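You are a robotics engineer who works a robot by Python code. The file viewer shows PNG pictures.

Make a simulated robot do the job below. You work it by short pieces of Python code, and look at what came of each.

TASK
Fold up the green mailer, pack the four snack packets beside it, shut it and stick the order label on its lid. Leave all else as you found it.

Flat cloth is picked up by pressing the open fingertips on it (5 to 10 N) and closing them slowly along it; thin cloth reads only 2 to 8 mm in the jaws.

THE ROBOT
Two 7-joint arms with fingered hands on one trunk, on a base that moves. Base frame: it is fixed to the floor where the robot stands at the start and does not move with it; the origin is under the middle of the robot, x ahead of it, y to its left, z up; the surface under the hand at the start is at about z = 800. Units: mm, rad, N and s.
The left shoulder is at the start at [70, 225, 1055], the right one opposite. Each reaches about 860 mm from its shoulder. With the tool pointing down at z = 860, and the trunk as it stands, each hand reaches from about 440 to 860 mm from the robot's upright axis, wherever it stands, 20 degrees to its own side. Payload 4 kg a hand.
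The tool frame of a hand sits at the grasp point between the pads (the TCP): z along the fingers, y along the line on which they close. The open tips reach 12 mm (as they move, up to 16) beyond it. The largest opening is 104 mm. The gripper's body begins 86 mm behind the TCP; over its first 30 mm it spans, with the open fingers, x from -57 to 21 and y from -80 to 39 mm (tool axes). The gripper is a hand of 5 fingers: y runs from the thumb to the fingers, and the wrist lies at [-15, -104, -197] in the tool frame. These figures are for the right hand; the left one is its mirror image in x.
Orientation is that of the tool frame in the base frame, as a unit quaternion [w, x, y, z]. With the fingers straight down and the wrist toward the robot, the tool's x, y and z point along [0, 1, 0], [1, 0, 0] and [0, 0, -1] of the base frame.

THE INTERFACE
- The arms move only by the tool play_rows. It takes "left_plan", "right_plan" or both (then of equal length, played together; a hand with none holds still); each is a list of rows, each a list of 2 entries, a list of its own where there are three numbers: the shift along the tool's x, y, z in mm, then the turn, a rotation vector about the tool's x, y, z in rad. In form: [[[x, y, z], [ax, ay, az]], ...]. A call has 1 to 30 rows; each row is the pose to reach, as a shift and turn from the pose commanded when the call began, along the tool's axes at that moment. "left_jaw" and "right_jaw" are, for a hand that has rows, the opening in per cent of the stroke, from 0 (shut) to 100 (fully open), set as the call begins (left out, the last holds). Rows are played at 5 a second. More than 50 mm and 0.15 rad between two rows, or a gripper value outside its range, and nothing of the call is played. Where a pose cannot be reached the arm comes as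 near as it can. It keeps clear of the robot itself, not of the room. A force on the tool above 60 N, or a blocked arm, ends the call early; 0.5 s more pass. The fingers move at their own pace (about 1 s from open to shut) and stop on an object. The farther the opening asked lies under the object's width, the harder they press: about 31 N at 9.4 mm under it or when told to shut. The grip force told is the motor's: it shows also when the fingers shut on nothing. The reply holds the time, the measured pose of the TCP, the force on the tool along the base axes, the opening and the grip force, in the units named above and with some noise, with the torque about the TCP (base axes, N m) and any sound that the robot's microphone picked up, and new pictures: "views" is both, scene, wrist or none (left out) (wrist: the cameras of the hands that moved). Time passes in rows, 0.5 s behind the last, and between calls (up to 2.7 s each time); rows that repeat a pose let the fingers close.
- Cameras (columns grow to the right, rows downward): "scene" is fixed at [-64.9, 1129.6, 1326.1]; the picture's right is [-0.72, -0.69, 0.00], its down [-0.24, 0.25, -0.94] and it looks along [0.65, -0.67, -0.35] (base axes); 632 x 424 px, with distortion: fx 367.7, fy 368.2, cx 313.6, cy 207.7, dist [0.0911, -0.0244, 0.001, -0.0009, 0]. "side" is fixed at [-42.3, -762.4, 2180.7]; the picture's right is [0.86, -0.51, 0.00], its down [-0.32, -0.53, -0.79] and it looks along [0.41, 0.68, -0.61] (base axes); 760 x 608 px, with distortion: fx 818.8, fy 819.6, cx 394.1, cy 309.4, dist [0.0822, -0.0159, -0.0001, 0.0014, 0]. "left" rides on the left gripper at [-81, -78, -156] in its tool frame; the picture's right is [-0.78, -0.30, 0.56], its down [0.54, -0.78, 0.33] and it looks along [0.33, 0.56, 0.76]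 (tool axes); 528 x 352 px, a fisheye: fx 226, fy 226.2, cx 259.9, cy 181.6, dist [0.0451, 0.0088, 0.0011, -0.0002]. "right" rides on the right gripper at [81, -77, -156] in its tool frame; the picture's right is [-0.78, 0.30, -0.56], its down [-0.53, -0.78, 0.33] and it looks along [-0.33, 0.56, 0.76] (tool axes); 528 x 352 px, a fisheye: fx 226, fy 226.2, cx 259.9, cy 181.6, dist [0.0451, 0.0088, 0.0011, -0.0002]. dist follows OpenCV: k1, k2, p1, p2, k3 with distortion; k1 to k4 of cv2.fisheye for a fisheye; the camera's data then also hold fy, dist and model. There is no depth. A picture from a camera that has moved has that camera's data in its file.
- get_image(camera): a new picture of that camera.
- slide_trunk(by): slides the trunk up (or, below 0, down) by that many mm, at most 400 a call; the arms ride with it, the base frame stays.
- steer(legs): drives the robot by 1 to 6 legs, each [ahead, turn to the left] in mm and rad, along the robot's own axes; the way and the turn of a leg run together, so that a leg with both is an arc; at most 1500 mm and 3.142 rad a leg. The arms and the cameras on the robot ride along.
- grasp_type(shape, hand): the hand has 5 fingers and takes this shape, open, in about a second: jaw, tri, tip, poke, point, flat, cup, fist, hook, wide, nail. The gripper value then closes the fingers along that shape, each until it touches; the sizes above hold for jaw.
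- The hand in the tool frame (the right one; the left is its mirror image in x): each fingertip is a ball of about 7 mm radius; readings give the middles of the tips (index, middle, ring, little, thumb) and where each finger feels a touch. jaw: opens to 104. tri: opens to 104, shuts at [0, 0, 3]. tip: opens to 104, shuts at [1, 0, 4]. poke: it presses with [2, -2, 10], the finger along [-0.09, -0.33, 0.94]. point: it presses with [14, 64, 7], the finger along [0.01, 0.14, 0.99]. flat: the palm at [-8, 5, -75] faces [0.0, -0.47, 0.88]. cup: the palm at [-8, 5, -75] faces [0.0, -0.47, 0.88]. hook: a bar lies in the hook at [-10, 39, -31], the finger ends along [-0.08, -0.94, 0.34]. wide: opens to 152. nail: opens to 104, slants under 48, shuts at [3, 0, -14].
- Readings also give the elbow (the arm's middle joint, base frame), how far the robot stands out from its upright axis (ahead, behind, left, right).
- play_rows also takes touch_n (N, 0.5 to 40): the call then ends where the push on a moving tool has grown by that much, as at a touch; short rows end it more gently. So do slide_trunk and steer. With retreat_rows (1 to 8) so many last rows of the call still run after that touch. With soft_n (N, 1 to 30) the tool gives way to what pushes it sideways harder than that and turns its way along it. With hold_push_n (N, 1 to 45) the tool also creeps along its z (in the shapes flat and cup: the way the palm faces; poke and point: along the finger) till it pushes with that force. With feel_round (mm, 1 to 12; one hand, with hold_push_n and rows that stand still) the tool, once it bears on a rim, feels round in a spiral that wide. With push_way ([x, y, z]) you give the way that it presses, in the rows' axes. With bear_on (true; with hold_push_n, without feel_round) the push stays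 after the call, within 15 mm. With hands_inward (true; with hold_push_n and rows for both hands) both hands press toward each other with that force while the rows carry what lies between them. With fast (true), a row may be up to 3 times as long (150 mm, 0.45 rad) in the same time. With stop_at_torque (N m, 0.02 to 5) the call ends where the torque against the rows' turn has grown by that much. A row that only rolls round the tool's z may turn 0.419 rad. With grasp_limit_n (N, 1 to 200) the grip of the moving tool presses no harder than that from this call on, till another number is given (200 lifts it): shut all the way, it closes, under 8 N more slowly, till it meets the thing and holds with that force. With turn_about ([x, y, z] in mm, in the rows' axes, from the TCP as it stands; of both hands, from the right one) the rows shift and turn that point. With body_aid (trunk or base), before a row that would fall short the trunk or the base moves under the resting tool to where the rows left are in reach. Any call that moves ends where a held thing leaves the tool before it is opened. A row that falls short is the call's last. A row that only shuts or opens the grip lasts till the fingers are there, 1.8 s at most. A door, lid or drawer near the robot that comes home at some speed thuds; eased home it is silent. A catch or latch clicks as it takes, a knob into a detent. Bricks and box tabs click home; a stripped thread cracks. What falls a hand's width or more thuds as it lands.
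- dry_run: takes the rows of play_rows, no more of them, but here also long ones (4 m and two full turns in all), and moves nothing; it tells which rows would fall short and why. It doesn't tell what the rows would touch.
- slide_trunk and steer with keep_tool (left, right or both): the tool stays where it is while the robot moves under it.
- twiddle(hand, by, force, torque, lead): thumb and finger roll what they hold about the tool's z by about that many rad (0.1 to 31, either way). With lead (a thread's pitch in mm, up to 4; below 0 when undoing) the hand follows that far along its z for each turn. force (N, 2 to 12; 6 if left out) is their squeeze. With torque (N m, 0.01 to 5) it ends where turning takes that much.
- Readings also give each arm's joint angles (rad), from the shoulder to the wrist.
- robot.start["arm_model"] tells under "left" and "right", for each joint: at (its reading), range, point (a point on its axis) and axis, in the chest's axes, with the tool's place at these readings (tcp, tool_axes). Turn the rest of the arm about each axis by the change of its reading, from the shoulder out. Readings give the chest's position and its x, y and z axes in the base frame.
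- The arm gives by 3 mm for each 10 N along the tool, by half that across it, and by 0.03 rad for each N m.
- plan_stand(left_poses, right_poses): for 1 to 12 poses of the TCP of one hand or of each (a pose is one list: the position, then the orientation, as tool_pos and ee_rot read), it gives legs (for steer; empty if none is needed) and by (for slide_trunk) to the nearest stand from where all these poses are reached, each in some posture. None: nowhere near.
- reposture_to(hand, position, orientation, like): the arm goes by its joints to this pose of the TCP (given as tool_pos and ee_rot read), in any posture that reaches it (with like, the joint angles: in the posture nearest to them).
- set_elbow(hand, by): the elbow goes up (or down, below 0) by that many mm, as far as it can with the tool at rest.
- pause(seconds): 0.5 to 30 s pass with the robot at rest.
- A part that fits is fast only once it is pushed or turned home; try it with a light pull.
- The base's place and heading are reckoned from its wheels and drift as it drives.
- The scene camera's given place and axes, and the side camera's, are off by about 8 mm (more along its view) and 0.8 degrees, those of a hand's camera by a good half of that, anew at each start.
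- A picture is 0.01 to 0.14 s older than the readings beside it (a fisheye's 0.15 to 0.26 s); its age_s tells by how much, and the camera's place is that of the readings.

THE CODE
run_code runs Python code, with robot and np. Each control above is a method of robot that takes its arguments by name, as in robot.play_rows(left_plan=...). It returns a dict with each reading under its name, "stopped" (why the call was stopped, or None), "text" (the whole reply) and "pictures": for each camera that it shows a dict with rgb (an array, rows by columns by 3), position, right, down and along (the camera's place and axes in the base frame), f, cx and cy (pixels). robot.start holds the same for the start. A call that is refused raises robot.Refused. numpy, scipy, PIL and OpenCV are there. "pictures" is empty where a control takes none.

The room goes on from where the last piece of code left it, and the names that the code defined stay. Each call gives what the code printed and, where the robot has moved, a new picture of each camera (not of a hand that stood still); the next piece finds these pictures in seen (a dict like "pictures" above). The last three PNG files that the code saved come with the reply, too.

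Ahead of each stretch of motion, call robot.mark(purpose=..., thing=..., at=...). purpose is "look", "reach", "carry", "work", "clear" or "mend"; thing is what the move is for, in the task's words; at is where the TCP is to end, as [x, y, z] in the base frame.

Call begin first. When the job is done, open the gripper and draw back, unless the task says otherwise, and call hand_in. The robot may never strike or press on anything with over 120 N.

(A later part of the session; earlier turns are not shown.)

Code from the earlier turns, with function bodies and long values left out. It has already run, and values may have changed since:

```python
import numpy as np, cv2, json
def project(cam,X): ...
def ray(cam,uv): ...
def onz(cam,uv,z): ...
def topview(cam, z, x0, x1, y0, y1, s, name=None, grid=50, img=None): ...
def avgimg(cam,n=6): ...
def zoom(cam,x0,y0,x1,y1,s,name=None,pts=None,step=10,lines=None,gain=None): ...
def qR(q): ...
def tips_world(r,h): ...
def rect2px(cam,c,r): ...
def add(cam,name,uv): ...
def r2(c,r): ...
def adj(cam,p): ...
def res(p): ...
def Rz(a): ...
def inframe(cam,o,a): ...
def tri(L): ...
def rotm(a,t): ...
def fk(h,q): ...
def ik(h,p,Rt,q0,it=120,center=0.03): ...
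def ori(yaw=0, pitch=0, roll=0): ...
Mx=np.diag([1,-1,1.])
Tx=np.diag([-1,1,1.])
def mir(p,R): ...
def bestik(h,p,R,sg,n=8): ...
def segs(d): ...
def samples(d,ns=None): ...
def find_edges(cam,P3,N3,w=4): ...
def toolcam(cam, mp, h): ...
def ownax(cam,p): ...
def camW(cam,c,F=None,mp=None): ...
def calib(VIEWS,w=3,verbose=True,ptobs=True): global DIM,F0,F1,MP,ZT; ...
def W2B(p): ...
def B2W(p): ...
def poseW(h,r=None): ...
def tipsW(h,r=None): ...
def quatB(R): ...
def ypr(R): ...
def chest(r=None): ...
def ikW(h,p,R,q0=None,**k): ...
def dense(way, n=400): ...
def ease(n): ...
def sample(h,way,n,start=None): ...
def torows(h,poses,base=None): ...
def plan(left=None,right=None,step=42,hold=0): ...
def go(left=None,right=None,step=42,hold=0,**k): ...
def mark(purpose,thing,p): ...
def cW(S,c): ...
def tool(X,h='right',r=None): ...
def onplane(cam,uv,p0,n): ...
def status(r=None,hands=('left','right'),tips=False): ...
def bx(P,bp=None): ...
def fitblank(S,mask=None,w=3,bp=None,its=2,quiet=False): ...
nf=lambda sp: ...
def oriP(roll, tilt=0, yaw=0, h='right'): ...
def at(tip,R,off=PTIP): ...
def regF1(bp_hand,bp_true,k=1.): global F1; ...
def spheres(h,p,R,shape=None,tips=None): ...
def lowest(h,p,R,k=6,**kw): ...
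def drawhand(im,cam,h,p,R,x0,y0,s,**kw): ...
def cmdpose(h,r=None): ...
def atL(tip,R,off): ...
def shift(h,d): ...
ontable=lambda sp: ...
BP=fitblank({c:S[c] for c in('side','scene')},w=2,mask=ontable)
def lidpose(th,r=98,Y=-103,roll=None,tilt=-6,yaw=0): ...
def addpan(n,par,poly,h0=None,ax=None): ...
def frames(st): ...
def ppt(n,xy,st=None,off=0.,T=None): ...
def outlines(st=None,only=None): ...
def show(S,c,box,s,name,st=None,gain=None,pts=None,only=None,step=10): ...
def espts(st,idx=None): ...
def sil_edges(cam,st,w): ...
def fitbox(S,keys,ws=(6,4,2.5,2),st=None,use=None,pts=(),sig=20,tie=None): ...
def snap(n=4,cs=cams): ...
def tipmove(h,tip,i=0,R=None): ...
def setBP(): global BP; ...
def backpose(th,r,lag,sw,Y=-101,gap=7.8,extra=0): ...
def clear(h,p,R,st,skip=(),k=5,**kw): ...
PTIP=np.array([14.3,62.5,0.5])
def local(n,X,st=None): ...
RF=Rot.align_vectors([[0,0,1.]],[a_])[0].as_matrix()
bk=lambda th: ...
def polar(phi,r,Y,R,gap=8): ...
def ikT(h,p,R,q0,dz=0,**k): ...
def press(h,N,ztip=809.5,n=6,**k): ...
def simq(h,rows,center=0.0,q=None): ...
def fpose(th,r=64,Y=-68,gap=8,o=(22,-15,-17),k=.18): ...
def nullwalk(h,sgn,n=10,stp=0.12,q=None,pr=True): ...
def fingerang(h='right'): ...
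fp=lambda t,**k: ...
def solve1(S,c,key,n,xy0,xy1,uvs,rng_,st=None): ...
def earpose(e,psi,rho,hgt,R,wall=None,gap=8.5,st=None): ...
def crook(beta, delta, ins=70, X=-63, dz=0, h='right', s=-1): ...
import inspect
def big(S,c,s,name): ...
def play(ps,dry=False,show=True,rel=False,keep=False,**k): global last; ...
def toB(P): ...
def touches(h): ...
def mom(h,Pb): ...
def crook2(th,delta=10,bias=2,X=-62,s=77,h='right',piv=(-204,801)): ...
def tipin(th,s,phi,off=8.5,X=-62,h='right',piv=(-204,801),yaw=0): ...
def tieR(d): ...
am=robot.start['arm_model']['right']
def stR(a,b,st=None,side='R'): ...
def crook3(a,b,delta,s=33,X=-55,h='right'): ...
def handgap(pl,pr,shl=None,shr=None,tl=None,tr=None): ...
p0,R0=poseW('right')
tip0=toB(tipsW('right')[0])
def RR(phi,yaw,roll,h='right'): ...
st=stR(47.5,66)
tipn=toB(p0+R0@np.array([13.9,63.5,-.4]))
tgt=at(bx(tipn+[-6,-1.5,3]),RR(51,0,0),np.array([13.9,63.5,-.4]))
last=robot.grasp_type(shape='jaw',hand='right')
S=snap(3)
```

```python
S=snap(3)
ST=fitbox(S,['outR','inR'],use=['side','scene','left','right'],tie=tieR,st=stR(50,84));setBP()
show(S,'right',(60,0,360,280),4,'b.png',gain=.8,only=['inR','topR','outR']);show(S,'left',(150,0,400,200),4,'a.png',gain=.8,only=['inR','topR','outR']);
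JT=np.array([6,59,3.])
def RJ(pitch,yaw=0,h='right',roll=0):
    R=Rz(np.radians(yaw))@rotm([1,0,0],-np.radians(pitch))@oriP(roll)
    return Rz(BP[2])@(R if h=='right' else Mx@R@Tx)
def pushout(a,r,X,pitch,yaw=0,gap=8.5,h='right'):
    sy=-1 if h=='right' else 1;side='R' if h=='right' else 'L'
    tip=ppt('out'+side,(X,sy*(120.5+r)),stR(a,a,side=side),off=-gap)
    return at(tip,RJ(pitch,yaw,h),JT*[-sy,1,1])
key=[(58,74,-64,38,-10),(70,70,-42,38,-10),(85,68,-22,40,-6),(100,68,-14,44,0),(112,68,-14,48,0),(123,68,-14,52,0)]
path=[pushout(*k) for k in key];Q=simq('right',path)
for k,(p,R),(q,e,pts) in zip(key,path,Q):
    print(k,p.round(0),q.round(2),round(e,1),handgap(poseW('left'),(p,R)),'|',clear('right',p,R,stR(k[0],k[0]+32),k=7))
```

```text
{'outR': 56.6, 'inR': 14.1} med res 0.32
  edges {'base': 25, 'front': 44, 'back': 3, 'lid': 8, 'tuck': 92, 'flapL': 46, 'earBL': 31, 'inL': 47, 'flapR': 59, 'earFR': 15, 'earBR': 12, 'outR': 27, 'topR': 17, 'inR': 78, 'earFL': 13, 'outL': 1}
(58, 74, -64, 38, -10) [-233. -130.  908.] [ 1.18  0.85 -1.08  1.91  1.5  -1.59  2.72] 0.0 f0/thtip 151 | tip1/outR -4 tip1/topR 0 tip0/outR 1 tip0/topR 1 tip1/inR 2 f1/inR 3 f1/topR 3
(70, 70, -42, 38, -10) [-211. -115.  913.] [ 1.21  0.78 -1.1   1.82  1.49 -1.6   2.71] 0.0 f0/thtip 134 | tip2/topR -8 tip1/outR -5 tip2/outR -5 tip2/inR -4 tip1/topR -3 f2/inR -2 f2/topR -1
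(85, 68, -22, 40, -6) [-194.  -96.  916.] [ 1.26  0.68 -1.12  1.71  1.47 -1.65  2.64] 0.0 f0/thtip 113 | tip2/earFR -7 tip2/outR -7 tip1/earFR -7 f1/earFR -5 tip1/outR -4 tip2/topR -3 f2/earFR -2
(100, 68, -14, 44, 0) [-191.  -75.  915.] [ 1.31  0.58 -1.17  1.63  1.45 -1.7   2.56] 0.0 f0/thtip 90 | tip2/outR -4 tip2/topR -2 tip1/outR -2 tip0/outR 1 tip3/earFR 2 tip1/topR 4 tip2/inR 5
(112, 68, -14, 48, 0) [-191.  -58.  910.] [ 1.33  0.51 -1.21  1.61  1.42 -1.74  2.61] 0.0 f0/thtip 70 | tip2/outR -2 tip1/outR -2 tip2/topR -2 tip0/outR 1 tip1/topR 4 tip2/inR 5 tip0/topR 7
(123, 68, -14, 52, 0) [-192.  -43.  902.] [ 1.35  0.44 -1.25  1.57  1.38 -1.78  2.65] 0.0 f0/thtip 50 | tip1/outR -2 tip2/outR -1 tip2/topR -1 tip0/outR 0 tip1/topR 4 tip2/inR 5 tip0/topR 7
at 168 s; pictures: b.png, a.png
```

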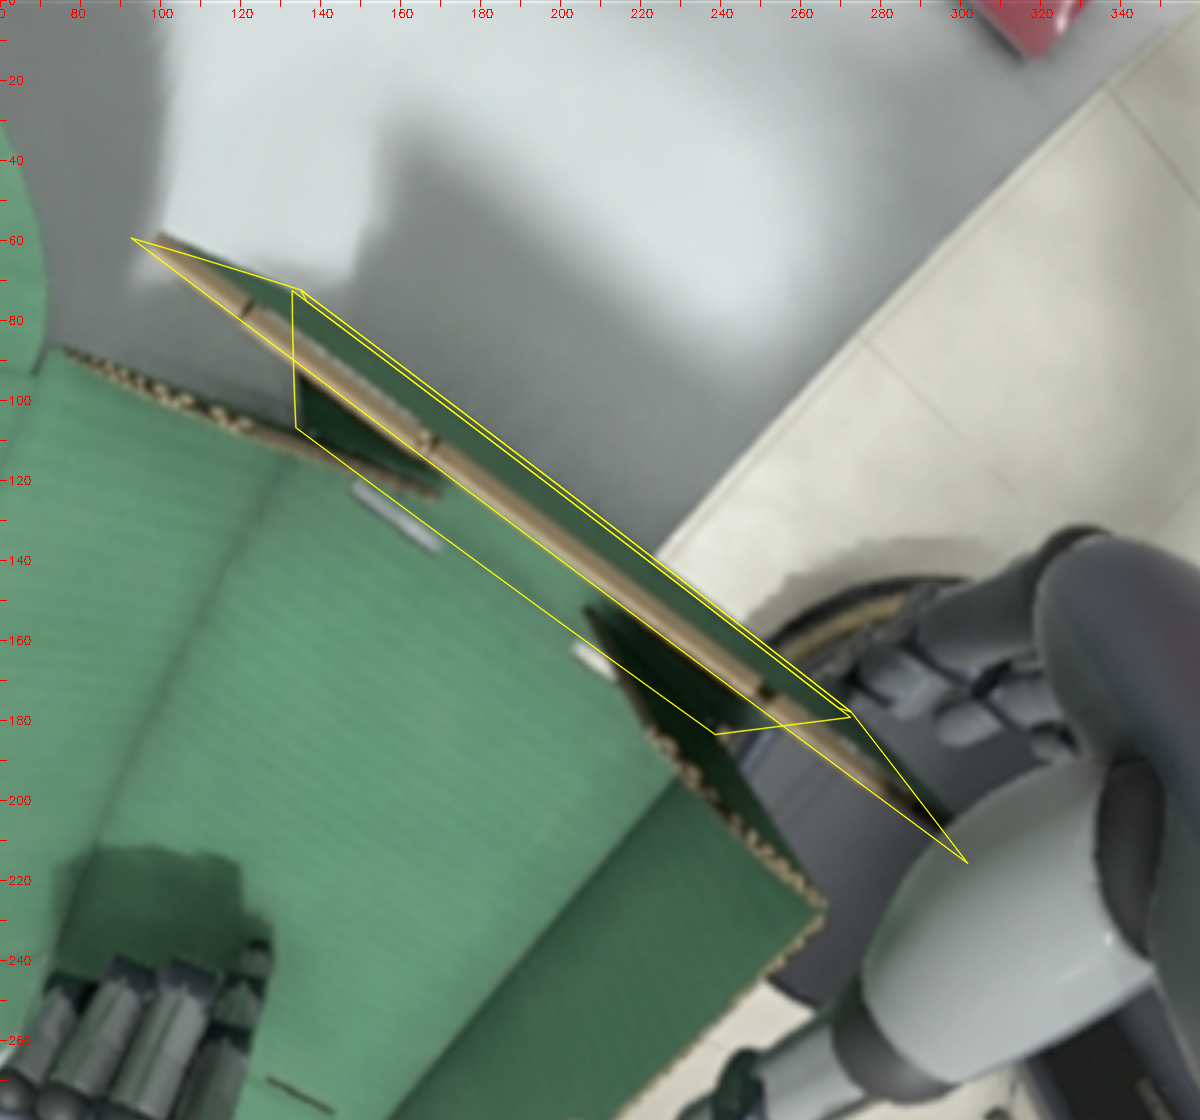

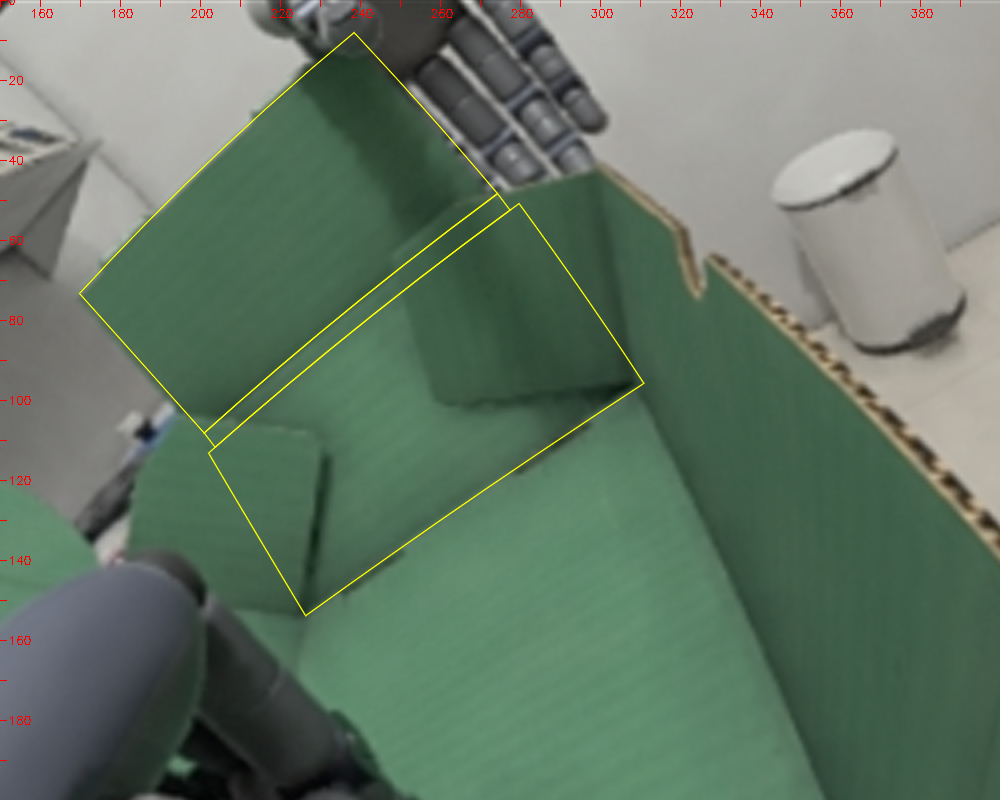

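```python
print(last['right_fingertips'])
def pushout(a,r,X,pitch,roll=0,yaw=0,gap=8.5,h='right'):
    sy=-1 if h=='right' else 1;side='R' if h=='right' else 'L'
    tip=ppt('out'+side,(X,sy*(120.5+r)),stR(a,a,side=side),off=-gap)
    return at(tip,RJ(pitch,yaw,h,roll),JT*[-sy,1,1])
key=[(54,75,-70,38,16,2),(60,73,-52,38,20,3),(70,70,-24,39,18,2),(85,68,-12,42,10,0),(100,68,-10,45,5,0),(112,68,-10,48,3,0),(123,68,-10,52,2,0)]
path=[pushout(*k) for k in key];Q=simq('right',path)
for k,(p,R),(q,e,pts) in zip(key,path,Q):
    st=stR(k[0],k[0]+28);st['earFR']=st['earBR']=max(74,74+(k[0]-55)*.5 if k[0]<90 else 90+(k[0]-90)*1.4)
    print(k,p.round(0),q.round(2),round(e,1),handgap(poseW('left'),(p,R)),'|',clear('right',p,R,st,k=7))
```

```text
[[7.1, 59.3, 3.3], [-12.3, 56.4, 4.5], [-26.8, 50.0, 2.0], [-43.1, 48.4, -15.0], [1.5, -54.9, 2.5]]
(54, 75, -70, 38, 16, 2) [-262. -140.  903.] [ 1.11  0.97 -1.07  2.06  1.42 -1.46  2.33] 0.0 f0/thtip 180 | tip0/topR 0 tip0/outR 1 tip0/inR 1 f0/inR 3 f0/topR 3 tip1/outR 7 f0/outR 8
(60, 73, -52, 38, 20, 3) [-248. -134.  905.] [ 1.12  0.95 -1.07  2.02  1.39 -1.43  2.25] 0.0 f0/thtip 171 | tip0/outR 0 tip0/topR 1 tip0/inR 3 f0/topR 4 f0/inR 4 tip1/outR 4 tip1/topR 5
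(70, 70, -24, 39, 18, 2) [-218. -119.  909.] [ 1.17  0.84 -1.09  1.9   1.38 -1.49  2.27] 0.0 f0/thtip 145 | tip0/outR 0 tip0/topR 2 th/inR 3 tip1/outR 3 tip2/outR 4 tip1/topR 5 f0/topR 5
(85, 68, -12, 42, 10, 0) [-198.  -96.  913.] [ 1.25  0.69 -1.13  1.76  1.39 -1.62  2.42] 0.0 f0/thtip 113 | tip2/outR -1 tip1/outR 0 tip0/outR 1 tip2/topR 3 tip0/topR 4 tip1/topR 4 th/inR 5
(100, 68, -10, 45, 5, 0) [-192.  -75.  913.] [ 1.29  0.59 -1.16  1.68  1.39 -1.69  2.52] 0.0 f0/thtip 90 | tip2/outR -2 tip1/outR -1 tip2/topR 0 tip0/outR 1 tip2/earFR 2 tip1/topR 5 tip0/topR 6
(112, 68, -10, 48, 3, 0) [-190.  -58.  909.] [ 1.32  0.51 -1.19  1.63  1.38 -1.74  2.57] 0.0 f0/thtip 70 | tip2/outR -2 tip1/outR -1 tip2/topR -0 tip0/outR 0 tip1/topR 5 tip2/earFR 6 tip2/inR 6
(123, 68, -10, 52, 2, 0) [-190.  -43.  902.] [ 1.34  0.44 -1.23  1.58  1.35 -1.78  2.62] 0.0 f0/thtip 50 | tip1/outR -1 tip2/outR -1 tip2/topR 0 tip0/outR 0 tip1/topR 4 tip2/inR 6 tip0/topR 7
at 168 s; pictures: none, as the robot has not moved
```

```python
mark('work','green mailer: right side wall',path[-1][0])
go(right=path[:3]+[pushout(88,68,-12,42,10,0)],step=34,keep=True)
print(touches('right'),mom('right',[0,-120.5,801]))
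go(right=path[4:],step=14,keep=True,touch_n=7.5)
print(touches('right'),mom('right',[0,-120.5,801]))
status()
S=snap(3)
tb=toB(tipsW('right')[0]);a=np.degrees(np.arctan2(tb[2]-801,-(tb[1]+120.5)))+7.5;print('alpha',a)
ST=fitbox(S,['x','y','yaw','back','lid'],use=['side','scene'],st=stR(a,a+25));setBP()
zoom(S['left'],150,0,400,200,4,'a.png',gain=.8);zoom(S['right'],0,0,400,352,3,'b.png',gain=.8);show(S,'scene',(330,200,480,320),7,'c.png');
```

```text
t 169.9 stopped: None {'left_still pressing with': 30, 'left_touch': [[-5.9, 1.0, 10.3], None, None, None, None], 'right_touch': [[7.0, 48.4, 8.8], None, None, None, None]}
  right jaw p [-200.9  -89.4  914.5] ypr [-74.  -46.6  10.5] F [-1.5 -3.  -0.1] w 100.7 g 0.0 q [ 1.26  0.68 -1.14  1.77  1.4  -1.62  2.45]
    tips [[-185.6, -119.3, 875.5], [-211.9, -48.6, 957.0]]
{0: [-15.6, -117.2, 874.3]} [ 0.26 -0.15  0.07]
t 172.9 stopped: stopped in row 7 (right hand): the force on the tool changed by as much as was asked; the commanded pose now lies on the row's line, as far along as the tool got {'left_still pressing with': 30, 'left_touch': [[-5.9, -3.2, 8.6], None, None, None, None], 'right_touch': [[6.4, 49.5, 9.5], None, None, None, None], 'stopped in row 7 (right hand)': "the force on the tool changed by as much as was asked; the commanded pose now lies on the row's line, as far along as the tool got"}
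  right jaw p [-191.2  -49.2  905.9] ypr [-86.5 -37.8   1.5] F [-0.7 -4.9  0.8] w 101.2 g 0.0 q [ 1.35  0.45 -1.23  1.59  1.36 -1.79  2.63]
    tips [[-181.6, -86.2, 871.6], [-193.8, -1.1, 941.4]]
{0: [-12.1, -85.5, 868.2]} [ 0.36 -0.06  0.09]
t 172.9 stopped: stopped in row 7 (right hand): the force on the tool changed by as much as was asked; the commanded pose now lies on the row's line, as far along as the tool got {'left_still pressing with': 30, 'left_touch': [[-5.9, -3.2, 8.6], None, None, None, None], 'right_touch': [[6.4, 49.5, 9.5], None, None, None, None], 'stopped in row 7 (right hand)': "the force on the tool changed by as much as was asked; the commanded pose now lies on the row's line, as far along as the tool got"}
  left poke p [-168.2   51.5  811.9] ypr [-81.9  20.9   0.3] F [ 2.1 -1.  29.5] w 0.2 g 0.2 q [ 0.85  0.52 -0.86  1.38  1.73 -1.06 -1.03]
  right jaw p [-191.2  -49.2  905.9] ypr [-86.5 -37.8   1.5] F [-0.7 -4.9  0.8] w 101.2 g 0.0 q [ 1.35  0.45 -1.23  1.59  1.36 -1.79  2.63]
alpha 121.14652609886795
{'x': -172.5, 'y': 2.3, 'yaw': 1.7, 'back': 44.9, 'lid': 5.0} med res 0.24
  edges {'base': 7, 'back': 8, 'lid': 4, 'tuck': 69, 'flapL': 41, 'inL': 45, 'flapR': 39, 'earBR': 9, 'outR': 8, 'earBL': 12, 'outL': 1}
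at 173 s; pictures: scene, right, left, side, a.png, b.png, c.png
```

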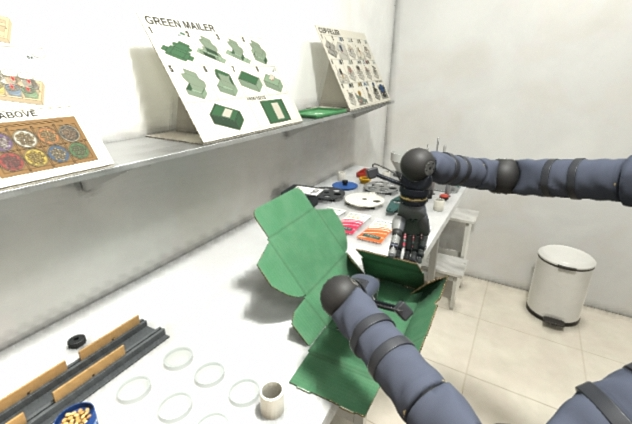

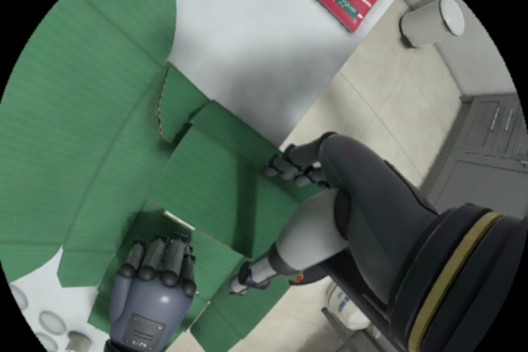

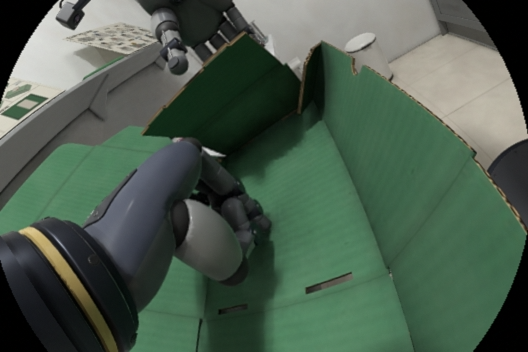

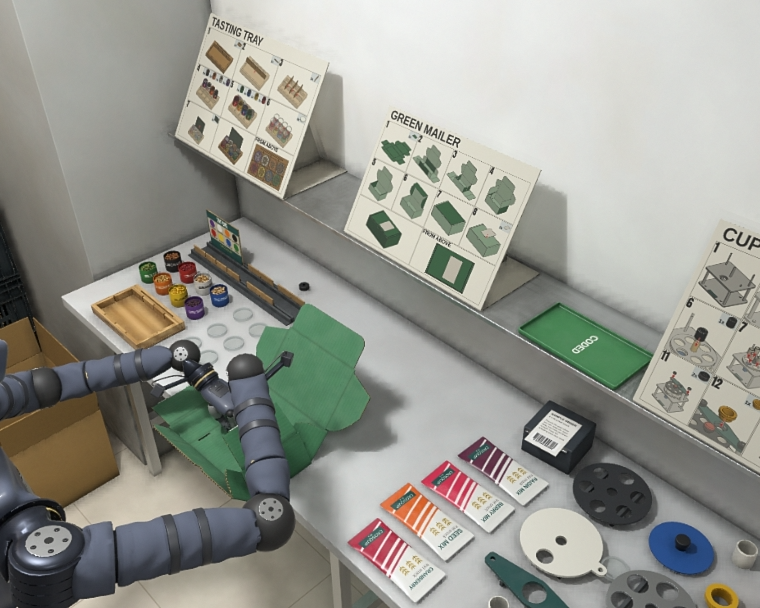

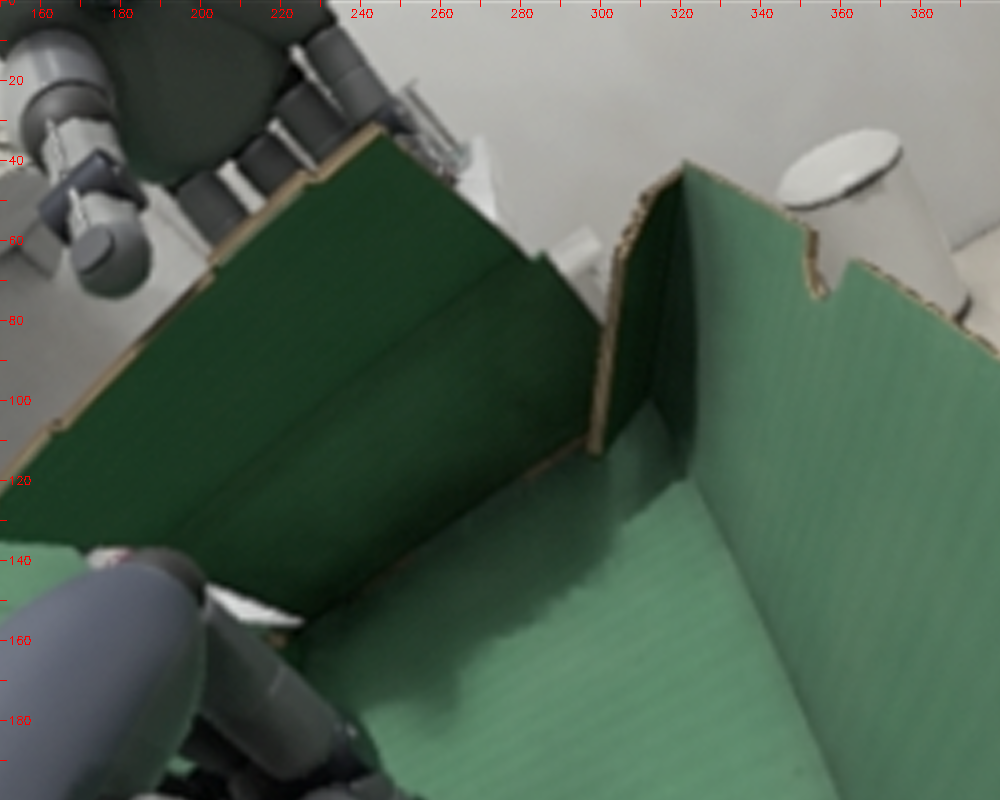

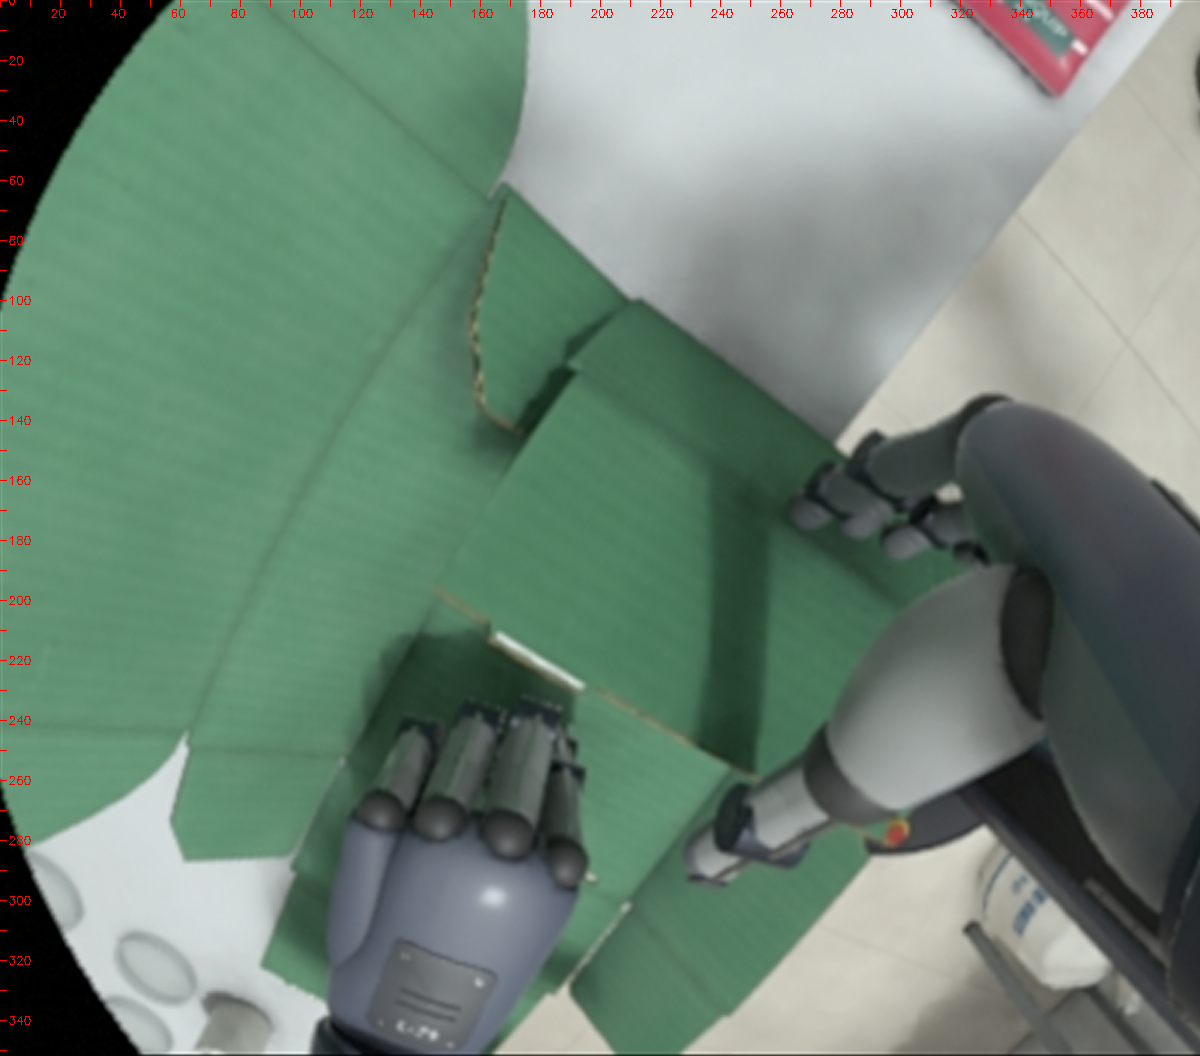

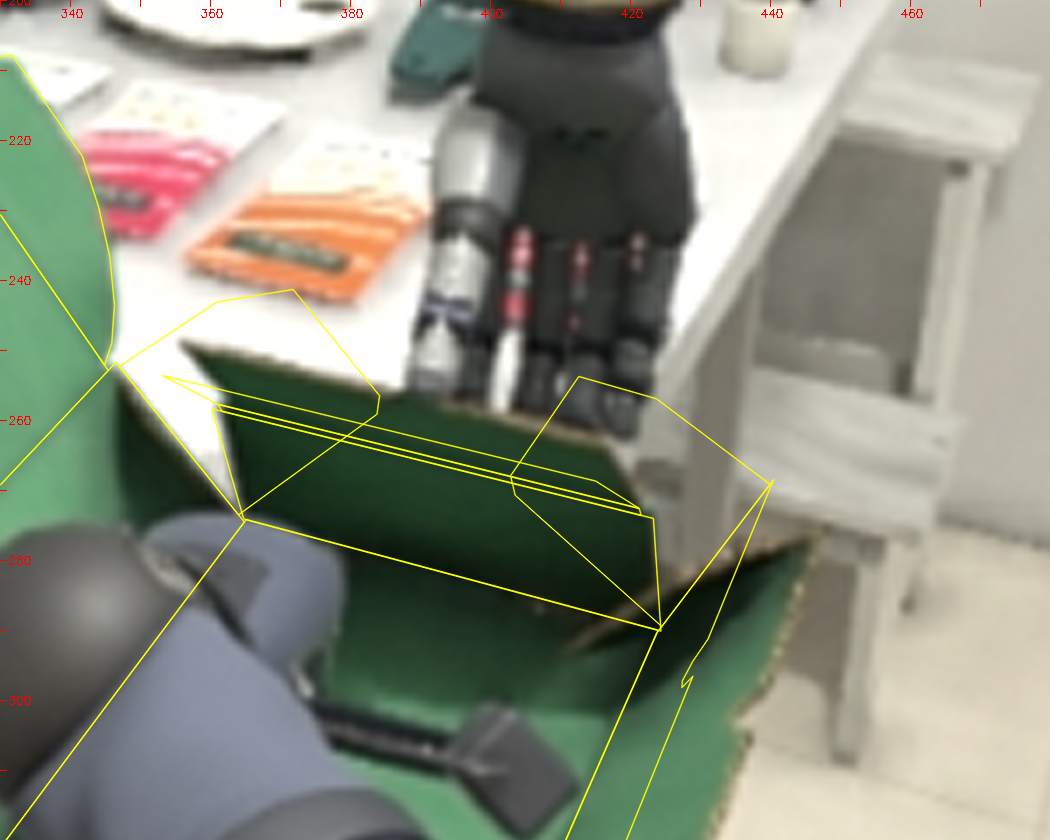

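```python
print(last['right_fingertips'])
def touchpose(panel,xy,R,st,h='right',off=-8.5,names=('tip0','tip1','tip2'),ref=None):
    # index tip behind `xy` of the panel; then moved along the panel's normal till the foremost tip just touches
    T=frames(st);Rr,t=T[panel];tips=np.array(last[h+'_fingertips'],float)
    p=ppt(panel,xy,T=T,off=off)-R@(tips[0] if ref is None else ref)
    d=((p+tips[:3]@R.T-t)@Rr)[:,2]
    return p+Rr[:,2]*(off-(d.max() if off<0 else d.min())),R
rest={**stR(60,88),'back':48,'front':64,'earBR':80,'earFR':80}
def lidst(b,extra=0): return {**rest,'back':b,'lid':5+extra}
rel_=[pushout(100,68,-10,45,5),pushout(72,70,-6,38,10),pushout(48,84,10,26,20,gap=16)]
A0=touchpose('flapR',(262,-200),RJ(8,-8,roll=52),lidst(48),off=-22)
A1=touchpose('flapR',(262,-162),RJ(4,-6,roll=55),lidst(48),off=-18)
B=[touchpose('flapR',(262,-162),RJ(4,-4,roll=r),lidst(b,e)) for b,e,r in[(52,0,58),(66,1,68),(83,3,80)]]
mid=at(bx([95,-225,900]),RJ(16,-5,roll=36),JT)
path=rel_+[mid,A0,A1]
ps=plan(right=path,step=44);Q=simq('right',ps['right'])
for (p,R),(q,e,pts) in zip(ps['right'],Q):
    tb=toB(p+R@JT);a=max(np.degrees(np.arctan2(tb[2]-801,-(tb[1]+120.5)))+7.5,60) if tb[0]<5 else 60
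    print(tb.round(0),q.round(2),round(e,1),clear('right',p,R,stR(a,a+28,rest),k=4))
Q=simq('right',[A1]+B,q=Q[-1][0])
for (p,R),b in zip(B,[(52,0),(66,1),(83,3)]): print(toB(p+R@JT).round(0),clear('right',p,R,lidst(*b),k=6))
print([(q.round(2).tolist(),round(e,1)) for q,e,_ in Q])
```

```text
[[7.2, 50.6, 4.3], [-10.9, 58.4, 4.4], [-26.9, 59.0, 1.0], [-43.2, 56.7, -19.2], [0.4, -59.9, 1.5]]
[ -12. -104.  870.] [ 1.33  0.51 -1.2   1.63  1.38 -1.75  2.58] 0.0 tip0/outR -4 tip0/topR -3 tip3/earFR -1 tip1/outR 0
[  -9. -124.  869.] [ 1.28  0.62 -1.15  1.69  1.4  -1.67  2.48] 0.0 tip2/earFR -7 tip0/outR -5 f2/earFR -3 tip1/earFR -1
[  -6. -152.  865.] [ 1.2   0.76 -1.08  1.75  1.44 -1.55  2.33] 0.0 tip0/outR -6 tip0/topR -2 tip0/inR 2 tip1/outR 3
[   0. -171.  858.] [ 1.12  0.87 -1.03  1.76  1.49 -1.42  2.17] 0.0 tip0/outR 0 tip0/topR 0 tip0/inR 6 th/inR 6
[  10. -188.  854.] [ 1.03  0.95 -0.97  1.74  1.55 -1.29  2.  ] 0.0 th/inR -3 thtip/inR -3 tip0/topR 18 tip0/outR 18
[  36. -208.  868.] [ 0.99  0.99 -0.92  1.68  1.61 -1.19  1.83] 0.0 thtip/inR 5 th/inR 22 tip0/topR 34 tip0/inR 34
[  74. -223.  891.] [ 0.99  0.97 -0.87  1.57  1.66 -1.13  1.68] 0.0 thtip/inR 31 tip0/inR 48 th/inR 48 tip0/topR 52
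[ 119. -224.  906.] [ 1.    0.89 -0.83  1.43  1.68 -1.07  1.54] 0.0 thtip/inR 42 th/inR 57 tip0/flapR 60 tip2/inR 61
[ 165. -220.  916.] [ 1.03  0.79 -0.82  1.27  1.69 -1.02  1.41] 0.0 tip0/flapR 31 tip1/flapR 37 thtip/inR 44 tip2/flapR 49
[ 209. -209.  926.] [ 1.06  0.67 -0.78  1.08  1.71 -0.96  1.23] 0.0 tip0/flapR 25 tip1/flapR 30 tip2/flapR 33 f0/flapR 39
[ 215. -183.  929.] [ 1.03  0.62 -0.75  1.08  1.75 -0.91  1.14] 0.0 tip0/flapR 13 f0/flapR 18 tip1/flapR 18 f1/flapR 19
[ 213. -165.  929.] [ 1.    0.6  -0.73  1.09  1.77 -0.88  1.12] 0.0 f0/flapR 6 tip0/flapR 6 f1/flapR 9 tip1/flapR 9
[ 195. -164.  944.] f0/flapR -2 tip0/flapR -2 f1/flapR -0 tip1/flapR -0 f2/flapR 1 tip2/flapR 1
[ 156. -164.  968.] f0/flapR -2 tip0/flapR -2 f1/flapR -2 tip1/flapR -2 f2/flapR -1 tip2/flapR -1
[ 100. -164.  983.] f1/flapR -3 tip1/flapR -3 tip2/flapR -2 f2/flapR -2 f0/flapR -2 tip0/flapR -2
[([1.02, 0.62, -0.77, 1.09, 1.8, -0.86, 1.12], np.float64(0.0)), ([0.98, 0.66, -0.75, 1.18, 1.82, -0.86, 1.08], np.float64(0.0)), ([0.84, 0.78, -0.68, 1.44, 1.82, -0.72, 1.03], np.float64(0.0)), ([0.61, 0.88, -0.56, 1.69, 1.88, -0.56, 0.84], np.float64(0.0))]
at 173 s; pictures: none, as the robot has not moved
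```

```python
JTIPS=np.array([[6,59,3],[-11,59,4],[-28,60,0],[-43,57,-19],[0,-60,2.]])
def touchpose(panel,xy,R,st,h='right',off=-8.5,tips=None):
    T=frames(st);Rr,t=T[panel];tips=(JTIPS if tips is None else tips)*[1 if h=='right' else -1,1,1]
    p=ppt(panel,xy,T=T,off=off)-R@tips[0]
    d=((p+tips[:3]@R.T-t)@Rr)[:,2]
    return p+Rr[:,2]*(off-(d.max() if off<0 else d.min())),R
rel_=[pushout(100,70,-10,43,5),pushout(76,80,-6,32,12),at(bx([8,-182,890]),RJ(20,-2,roll=22),JT)]
mid=at(bx([95,-222,912]),RJ(12,-5,roll=38),JT)
A0=touchpose('flapR',(262,-203),RJ(8,-8,roll=52),lidst(47),off=-24)
A1=touchpose('flapR',(262,-163),RJ(4,-6,roll=55),lidst(47),off=-20)
path=rel_+[mid,A0,A1];ps=plan(right=path,step=44)
for (p,R) in ps['right']:
    tb=toB(p+R@JT);a=max(np.degrees(np.arctan2(tb[2]-801,-(tb[1]+120.5)))+7.5,60) if tb[0]<5 else 60
    print(tb.round(0),clear('right',p,R,stR(a,a+28,rest),k=3,tips=JTIPS))
mark('reach','green mailer: back wall',path[-1][0])
play(ps)
S=snap(3)
ST=fitbox(S,['x','y','yaw','back','lid','outR','inR','earBR'],use=['side','scene','left'],st=rest,tie=tieR);setBP()
show(S,'side',(140,290,420,570),4,'a.png');show(S,'left',(100,0,450,250),3.3,'b.png',gain=.8);show(S,'scene',(240,170,480,360),4.5,'c.png');
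```

```text
[ -12. -103.  869.] tip3/earFR -0 tip1/outR 1 tip0/outR 1
[ -10. -116.  872.] f2/earFR -6 tip2/earFR -6 tip3/earFR -2
[  -8. -133.  874.] tip1/earFR -1 tip2/earFR 2 tip0/outR 2
[  -5. -150.  878.] tip0/topR 4 tip0/outR 4 tip1/outR 5
[  -0. -166.  883.] tip0/inR 8 tip0/topR 8 tip1/topR 9
[   8. -182.  890.] tip0/inR 12 tip1/inR 13 tip1/topR 14
[  34. -202.  899.] tip0/inR 32 tip1/inR 32 tip1/topR 35
[  74. -219.  908.] thtip/inR 46 tip0/inR 48 tip1/inR 48
[ 120. -222.  916.] thtip/inR 49 tip0/flapR 57 tip2/inR 59
[ 164. -218.  922.] tip0/flapR 32 tip1/flapR 35 tip2/flapR 47
[ 207. -209.  929.] tip1/flapR 29 tip0/flapR 30 tip2/flapR 32
[ 213. -181.  931.] tip0/flapR 15 tip1/flapR 15 f1/flapR 16
[ 210. -163.  932.] f0/flapR 6 tip0/flapR 6 f1/flapR 6
t 176.7 stopped: None {'left_still pressing with': 30, 'left_touch': [[-6.0, -3.7, 8.7], None, None, None, None]}
  right jaw p [  -4.9 -151.1  958.7] ypr [ -5.8 -35.   86.2] F [-0.3 -0.7  0.1] w 102.5 g 0.0 q [ 1.    0.58 -0.68  1.06  1.76 -0.92  1.1 ]
    tips [[44.9, -152.9, 930.8], [-53.4, -144.7, 993.3]]
{'x': -172.0, 'y': 2.3, 'yaw': 1.8, 'back': 50.3, 'lid': 3.8, 'outR': 53.7, 'inR': 14.6, 'earBR': 83.0} med res 0.27
  edges {'base': 32, 'front': 71, 'lid': 7, 'tuck': 94, 'flapL': 46, 'earBL': 22, 'inL': 45, 'flapR': 43, 'earFR': 18, 'outR': 14, 'topR': 9, 'inR': 74, 'earFL': 7, 'outL': 1, 'earBR': 6}
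at 177 s; pictures: scene, right, side, a.png, b.png, c.png
```

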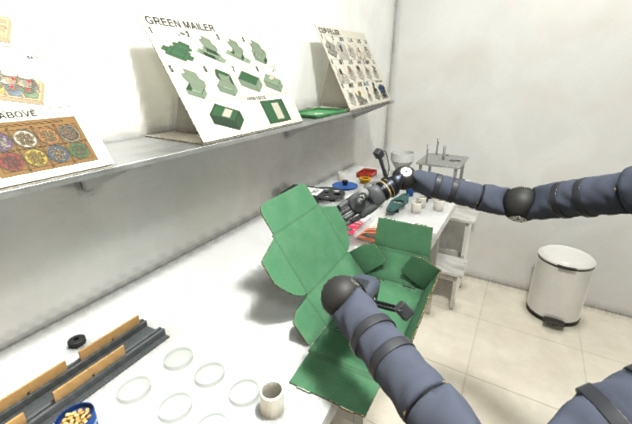

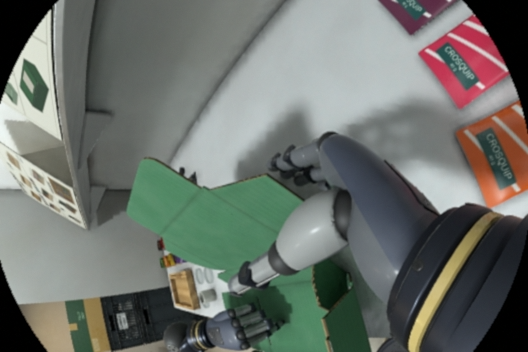

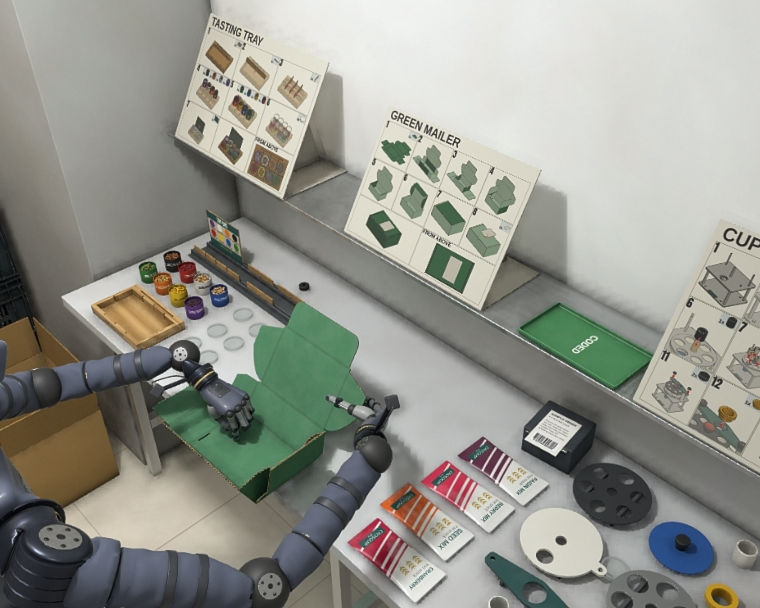

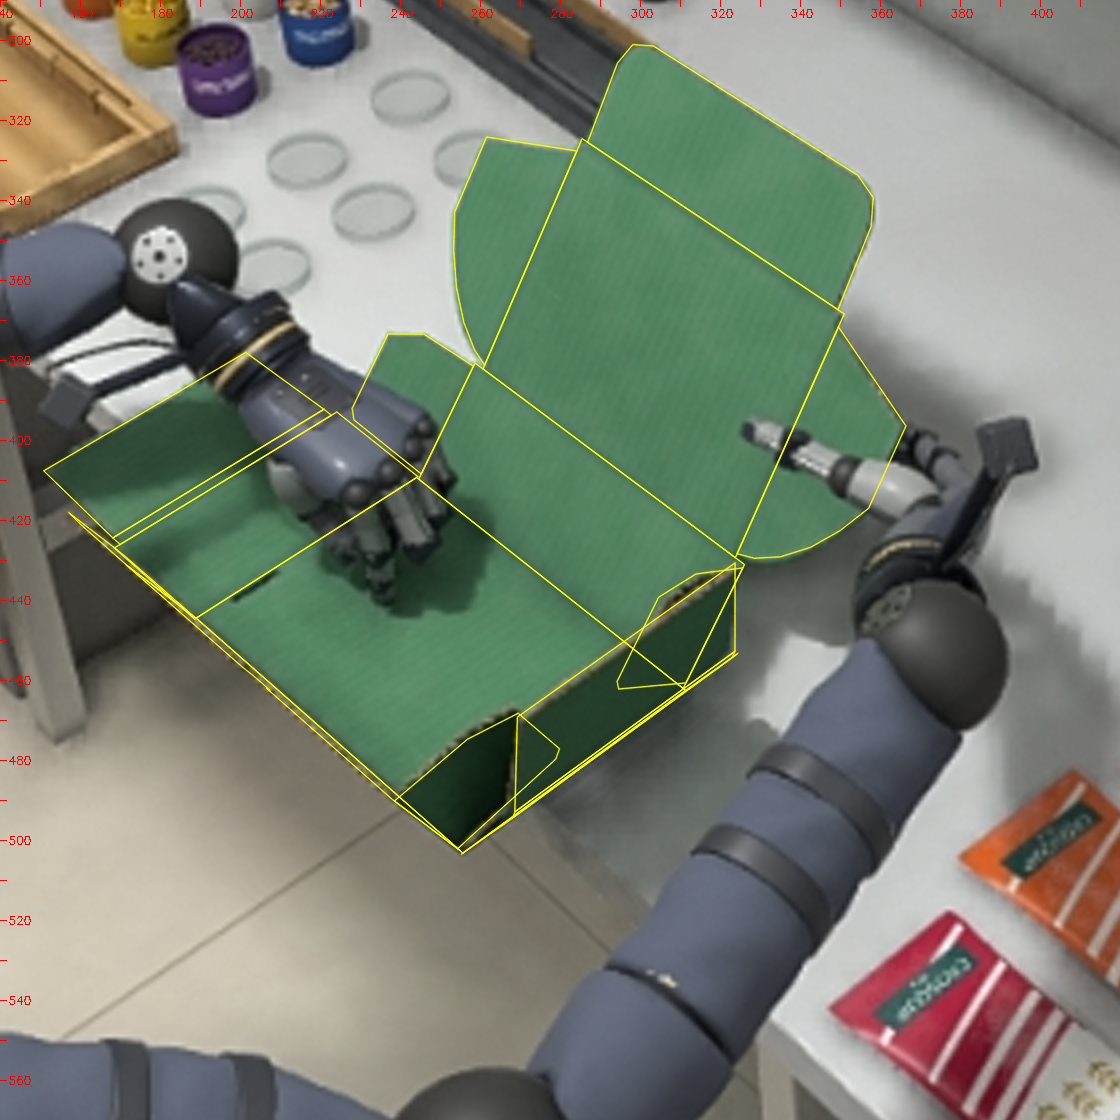

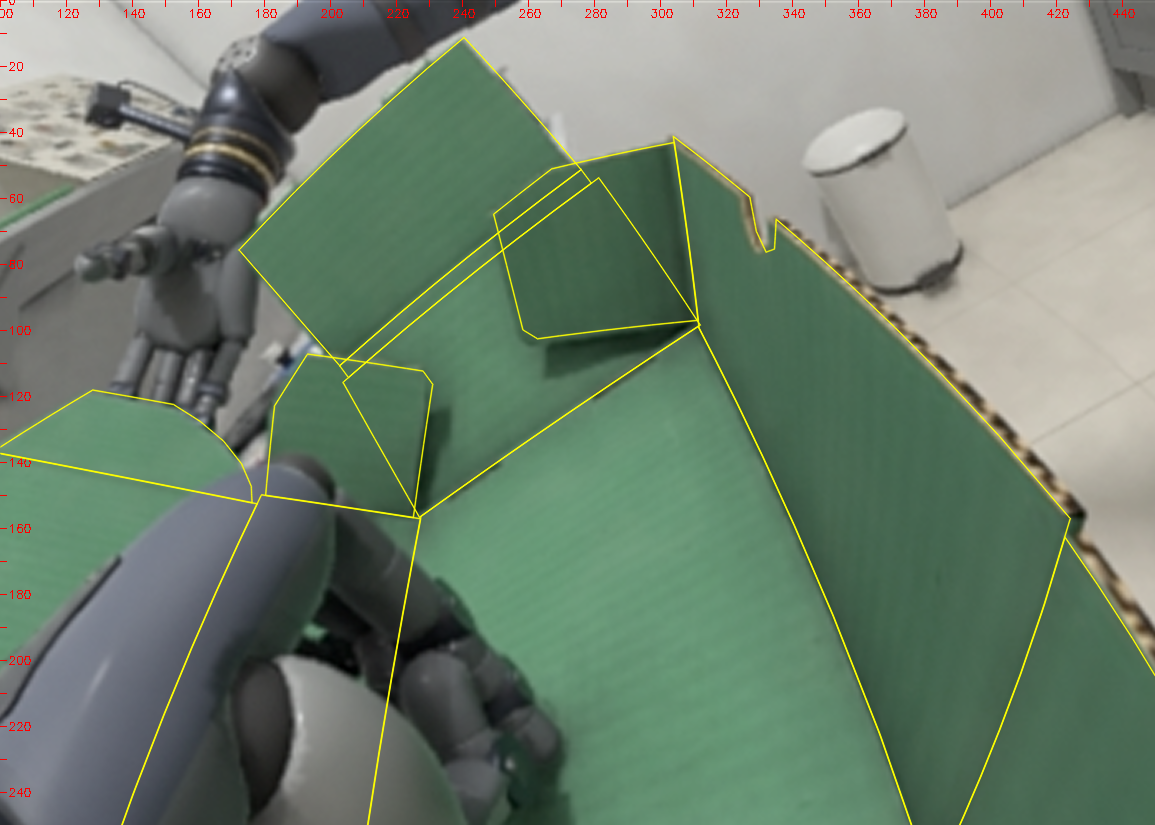

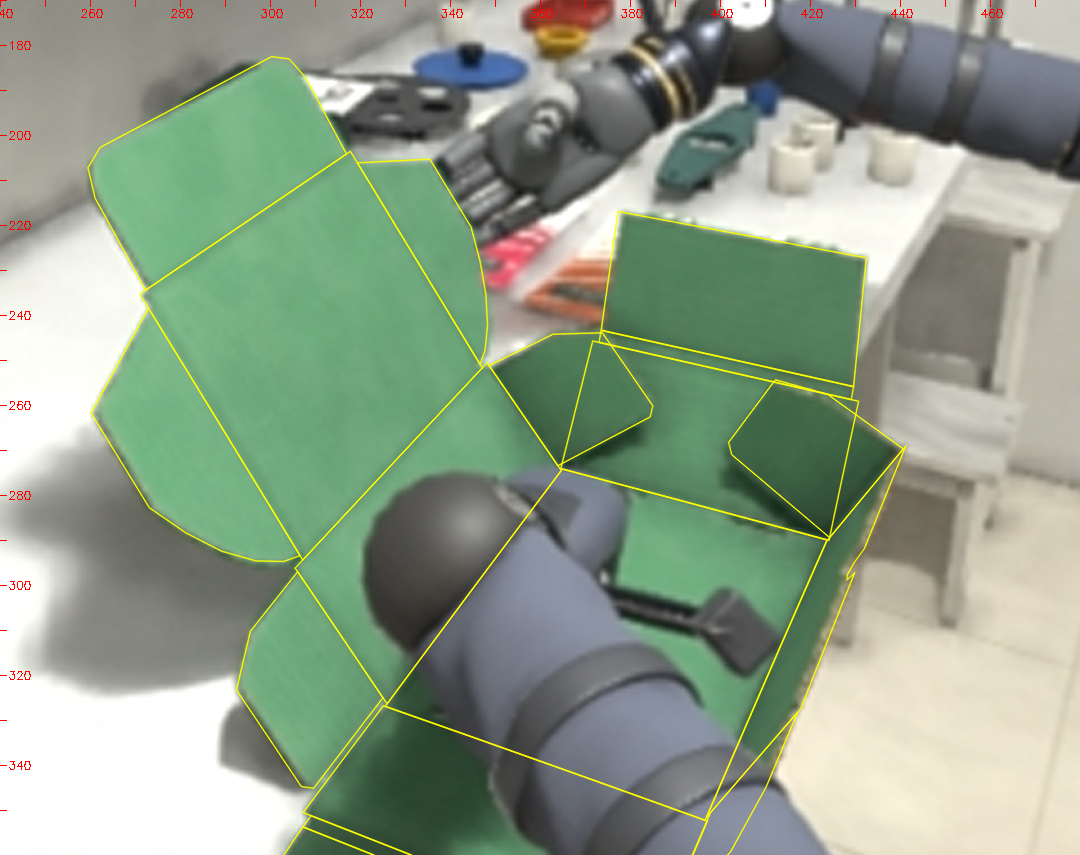

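```python
ST['front']=65;ST['earBR']=80;ST['earFR']=78;rest=dict(ST)
def lidst(b,extra=0): return {**rest,'back':b,'lid':4.5+extra}
B=[touchpose('flapR',(262,-162),RJ(4,-4,roll=r),lidst(b,e)) for b,e,r in[(52,0,58),(68,1,69),(86,3,80)]]
Bk=[touchpose('flapR',(262,-162),RJ(4,-4,roll=76),lidst(77,0)),touchpose('flapR',(262,-170),RJ(4,-4,roll=72),lidst(70,0),off=-10),touchpose('flapR',(262,-204),RJ(5,-4,roll=64),lidst(70,0),off=-10)]
def frontpush(f,Y=-88,hgt=62,gap=8.5,pitch=45,yaw=-14,roll=0):
    return at(ppt('front',(-(77.5+hgt),Y),{**rest,'front':f},off=-gap),RJ(pitch,yaw,roll=roll),JT)
T1=at(bx([60,-218,955]),RJ(12,-5,roll=45),JT);T2=at(bx([-75,-210,905]),RJ(26,-8,roll=16),JT);T3=at(bx([-130,-160,872]),RJ(38,-12,roll=3),JT)
F0_=frontpush(64,gap=20)
stB=lidst(74)
path=Bk+[T1,T2,T3,F0_]
q=simq('right',B)[-1][0]
rows=sample('right',path,18,start=B[-1])
for (p,R),(q_,e,pts) in zip(rows,simq('right',[B[-1]]+rows,q=q)[1:]):
    print(toB(p+R@JT).round(0),q_.round(2),round(e,1),clear('right',p,R,stB,k=3,tips=JTIPS))
for f in (66,78,91):
    p,R=frontpush(f);print(f,toB(p+R@JT).round(0),clear('right',p,R,{**stB,'front':f,'earFR':78+(f-65)*.4},k=5,tips=JTIPS))
```

```text
[ 108. -162.  984.] [ 0.63  0.84 -0.53  1.67  1.8  -0.63  0.93] 0.0 tip2/flapR 2 tip0/flapR 2 tip1/flapR 3
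[ 138. -167.  977.] [ 0.74  0.79 -0.57  1.53  1.8  -0.71  0.96] 0.0 f1/flapR 4 tip1/flapR 4 f2/flapR 5
[ 145. -195.  975.] [ 0.8   0.82 -0.59  1.46  1.83 -0.82  1.03] 0.0 tip1/flapR 21 tip2/flapR 22 tip0/flapR 24
[ 138. -208.  971.] [ 0.85  0.86 -0.62  1.45  1.81 -0.89  1.15] 0.0 tip1/flapR 25 tip2/flapR 28 tip0/flapR 28
[ 112. -213.  965.] [ 0.86  0.94 -0.66  1.55  1.78 -0.93  1.32] 0.0 tip0/flapR 26 tip1/flapR 28 tip2/flapR 36
[  79. -217.  959.] [ 0.86  1.03 -0.68  1.67  1.75 -0.97  1.49] 0.0 tip1/inR 30 tip0/inR 32 tip2/inR 37
[  50. -219.  953.] [ 0.88  1.09 -0.71  1.76  1.72 -1.02  1.65] 0.0 tip0/inR 32 tip1/inR 32 tip2/inR 39
[  23. -219.  944.] [ 0.9   1.13 -0.73  1.84  1.7  -1.08  1.79] 0.0 tip0/inR 32 tip1/inR 34 tip2/inR 40
[  -4. -218.  935.] [ 0.91  1.16 -0.75  1.92  1.68 -1.15  1.94] 0.0 tip0/inR 32 tip1/inR 34 tip2/inR 40
[ -31. -216.  924.] [ 0.93  1.18 -0.77  1.98  1.65 -1.21  2.08] 0.0 tip0/inR 32 tip1/inR 32 tip2/inR 38
[ -56. -213.  914.] [ 0.96  1.18 -0.8   2.05  1.63 -1.29  2.22] 0.0 tip0/inR 30 tip1/inR 30 tip2/inR 38
[ -79. -209.  903.] [ 0.98  1.17 -0.83  2.1   1.61 -1.37  2.37] 0.0 tip0/inR 28 tip1/inR 33 f0/inR 38
[-100. -199.  893.] [ 1.01  1.12 -0.86  2.15  1.57 -1.45  2.54] 0.0 tip0/inR 30 tip0/topR 36 f0/inR 39
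[-119. -182.  883.] [ 1.05  1.05 -0.91  2.19  1.53 -1.54  2.72] 0.0 tip0/inR 39 tip0/outR 39 tip0/topR 40
[-130. -157.  871.] [ 1.09  0.91 -0.98  2.19  1.47 -1.64  2.92] 0.0 tip0/front 36 tip0/earFR 36 tip1/front 43
[-130. -125.  859.] [ 1.09  0.74 -1.01  2.15  1.4  -1.75  3.  ] 16.2 tip0/front 16 tip0/earFR 16 f0/front 18
[-126. -101.  852.] [ 0.89  0.5  -0.79  2.09  1.21 -2.01  3.  ] 15.7 f0/front 8 tip0/front 8 f0/earFR 11
[-123.  -88.  849.] [ 0.9   0.45 -0.81  2.06  1.17 -2.01  3.  ] 25.7 f0/front 6 tip0/front 6 f0/earFR 15
66 [-110.  -88.  855.] f0/front -6 tip0/front -6 f1/front 10 tip1/front 10 f0/earFR 12
78 [-99. -88. 860.] f0/front -2 tip0/front -2 f0/earFR 14 tip0/earFR 14 f1/front 14
91 [-85. -88. 864.] tip0/front 1 f0/front 2 f0/earFR 16 tip0/earFR 16 tip1/front 17
at 177 s; pictures: none, as the robot has not moved
```

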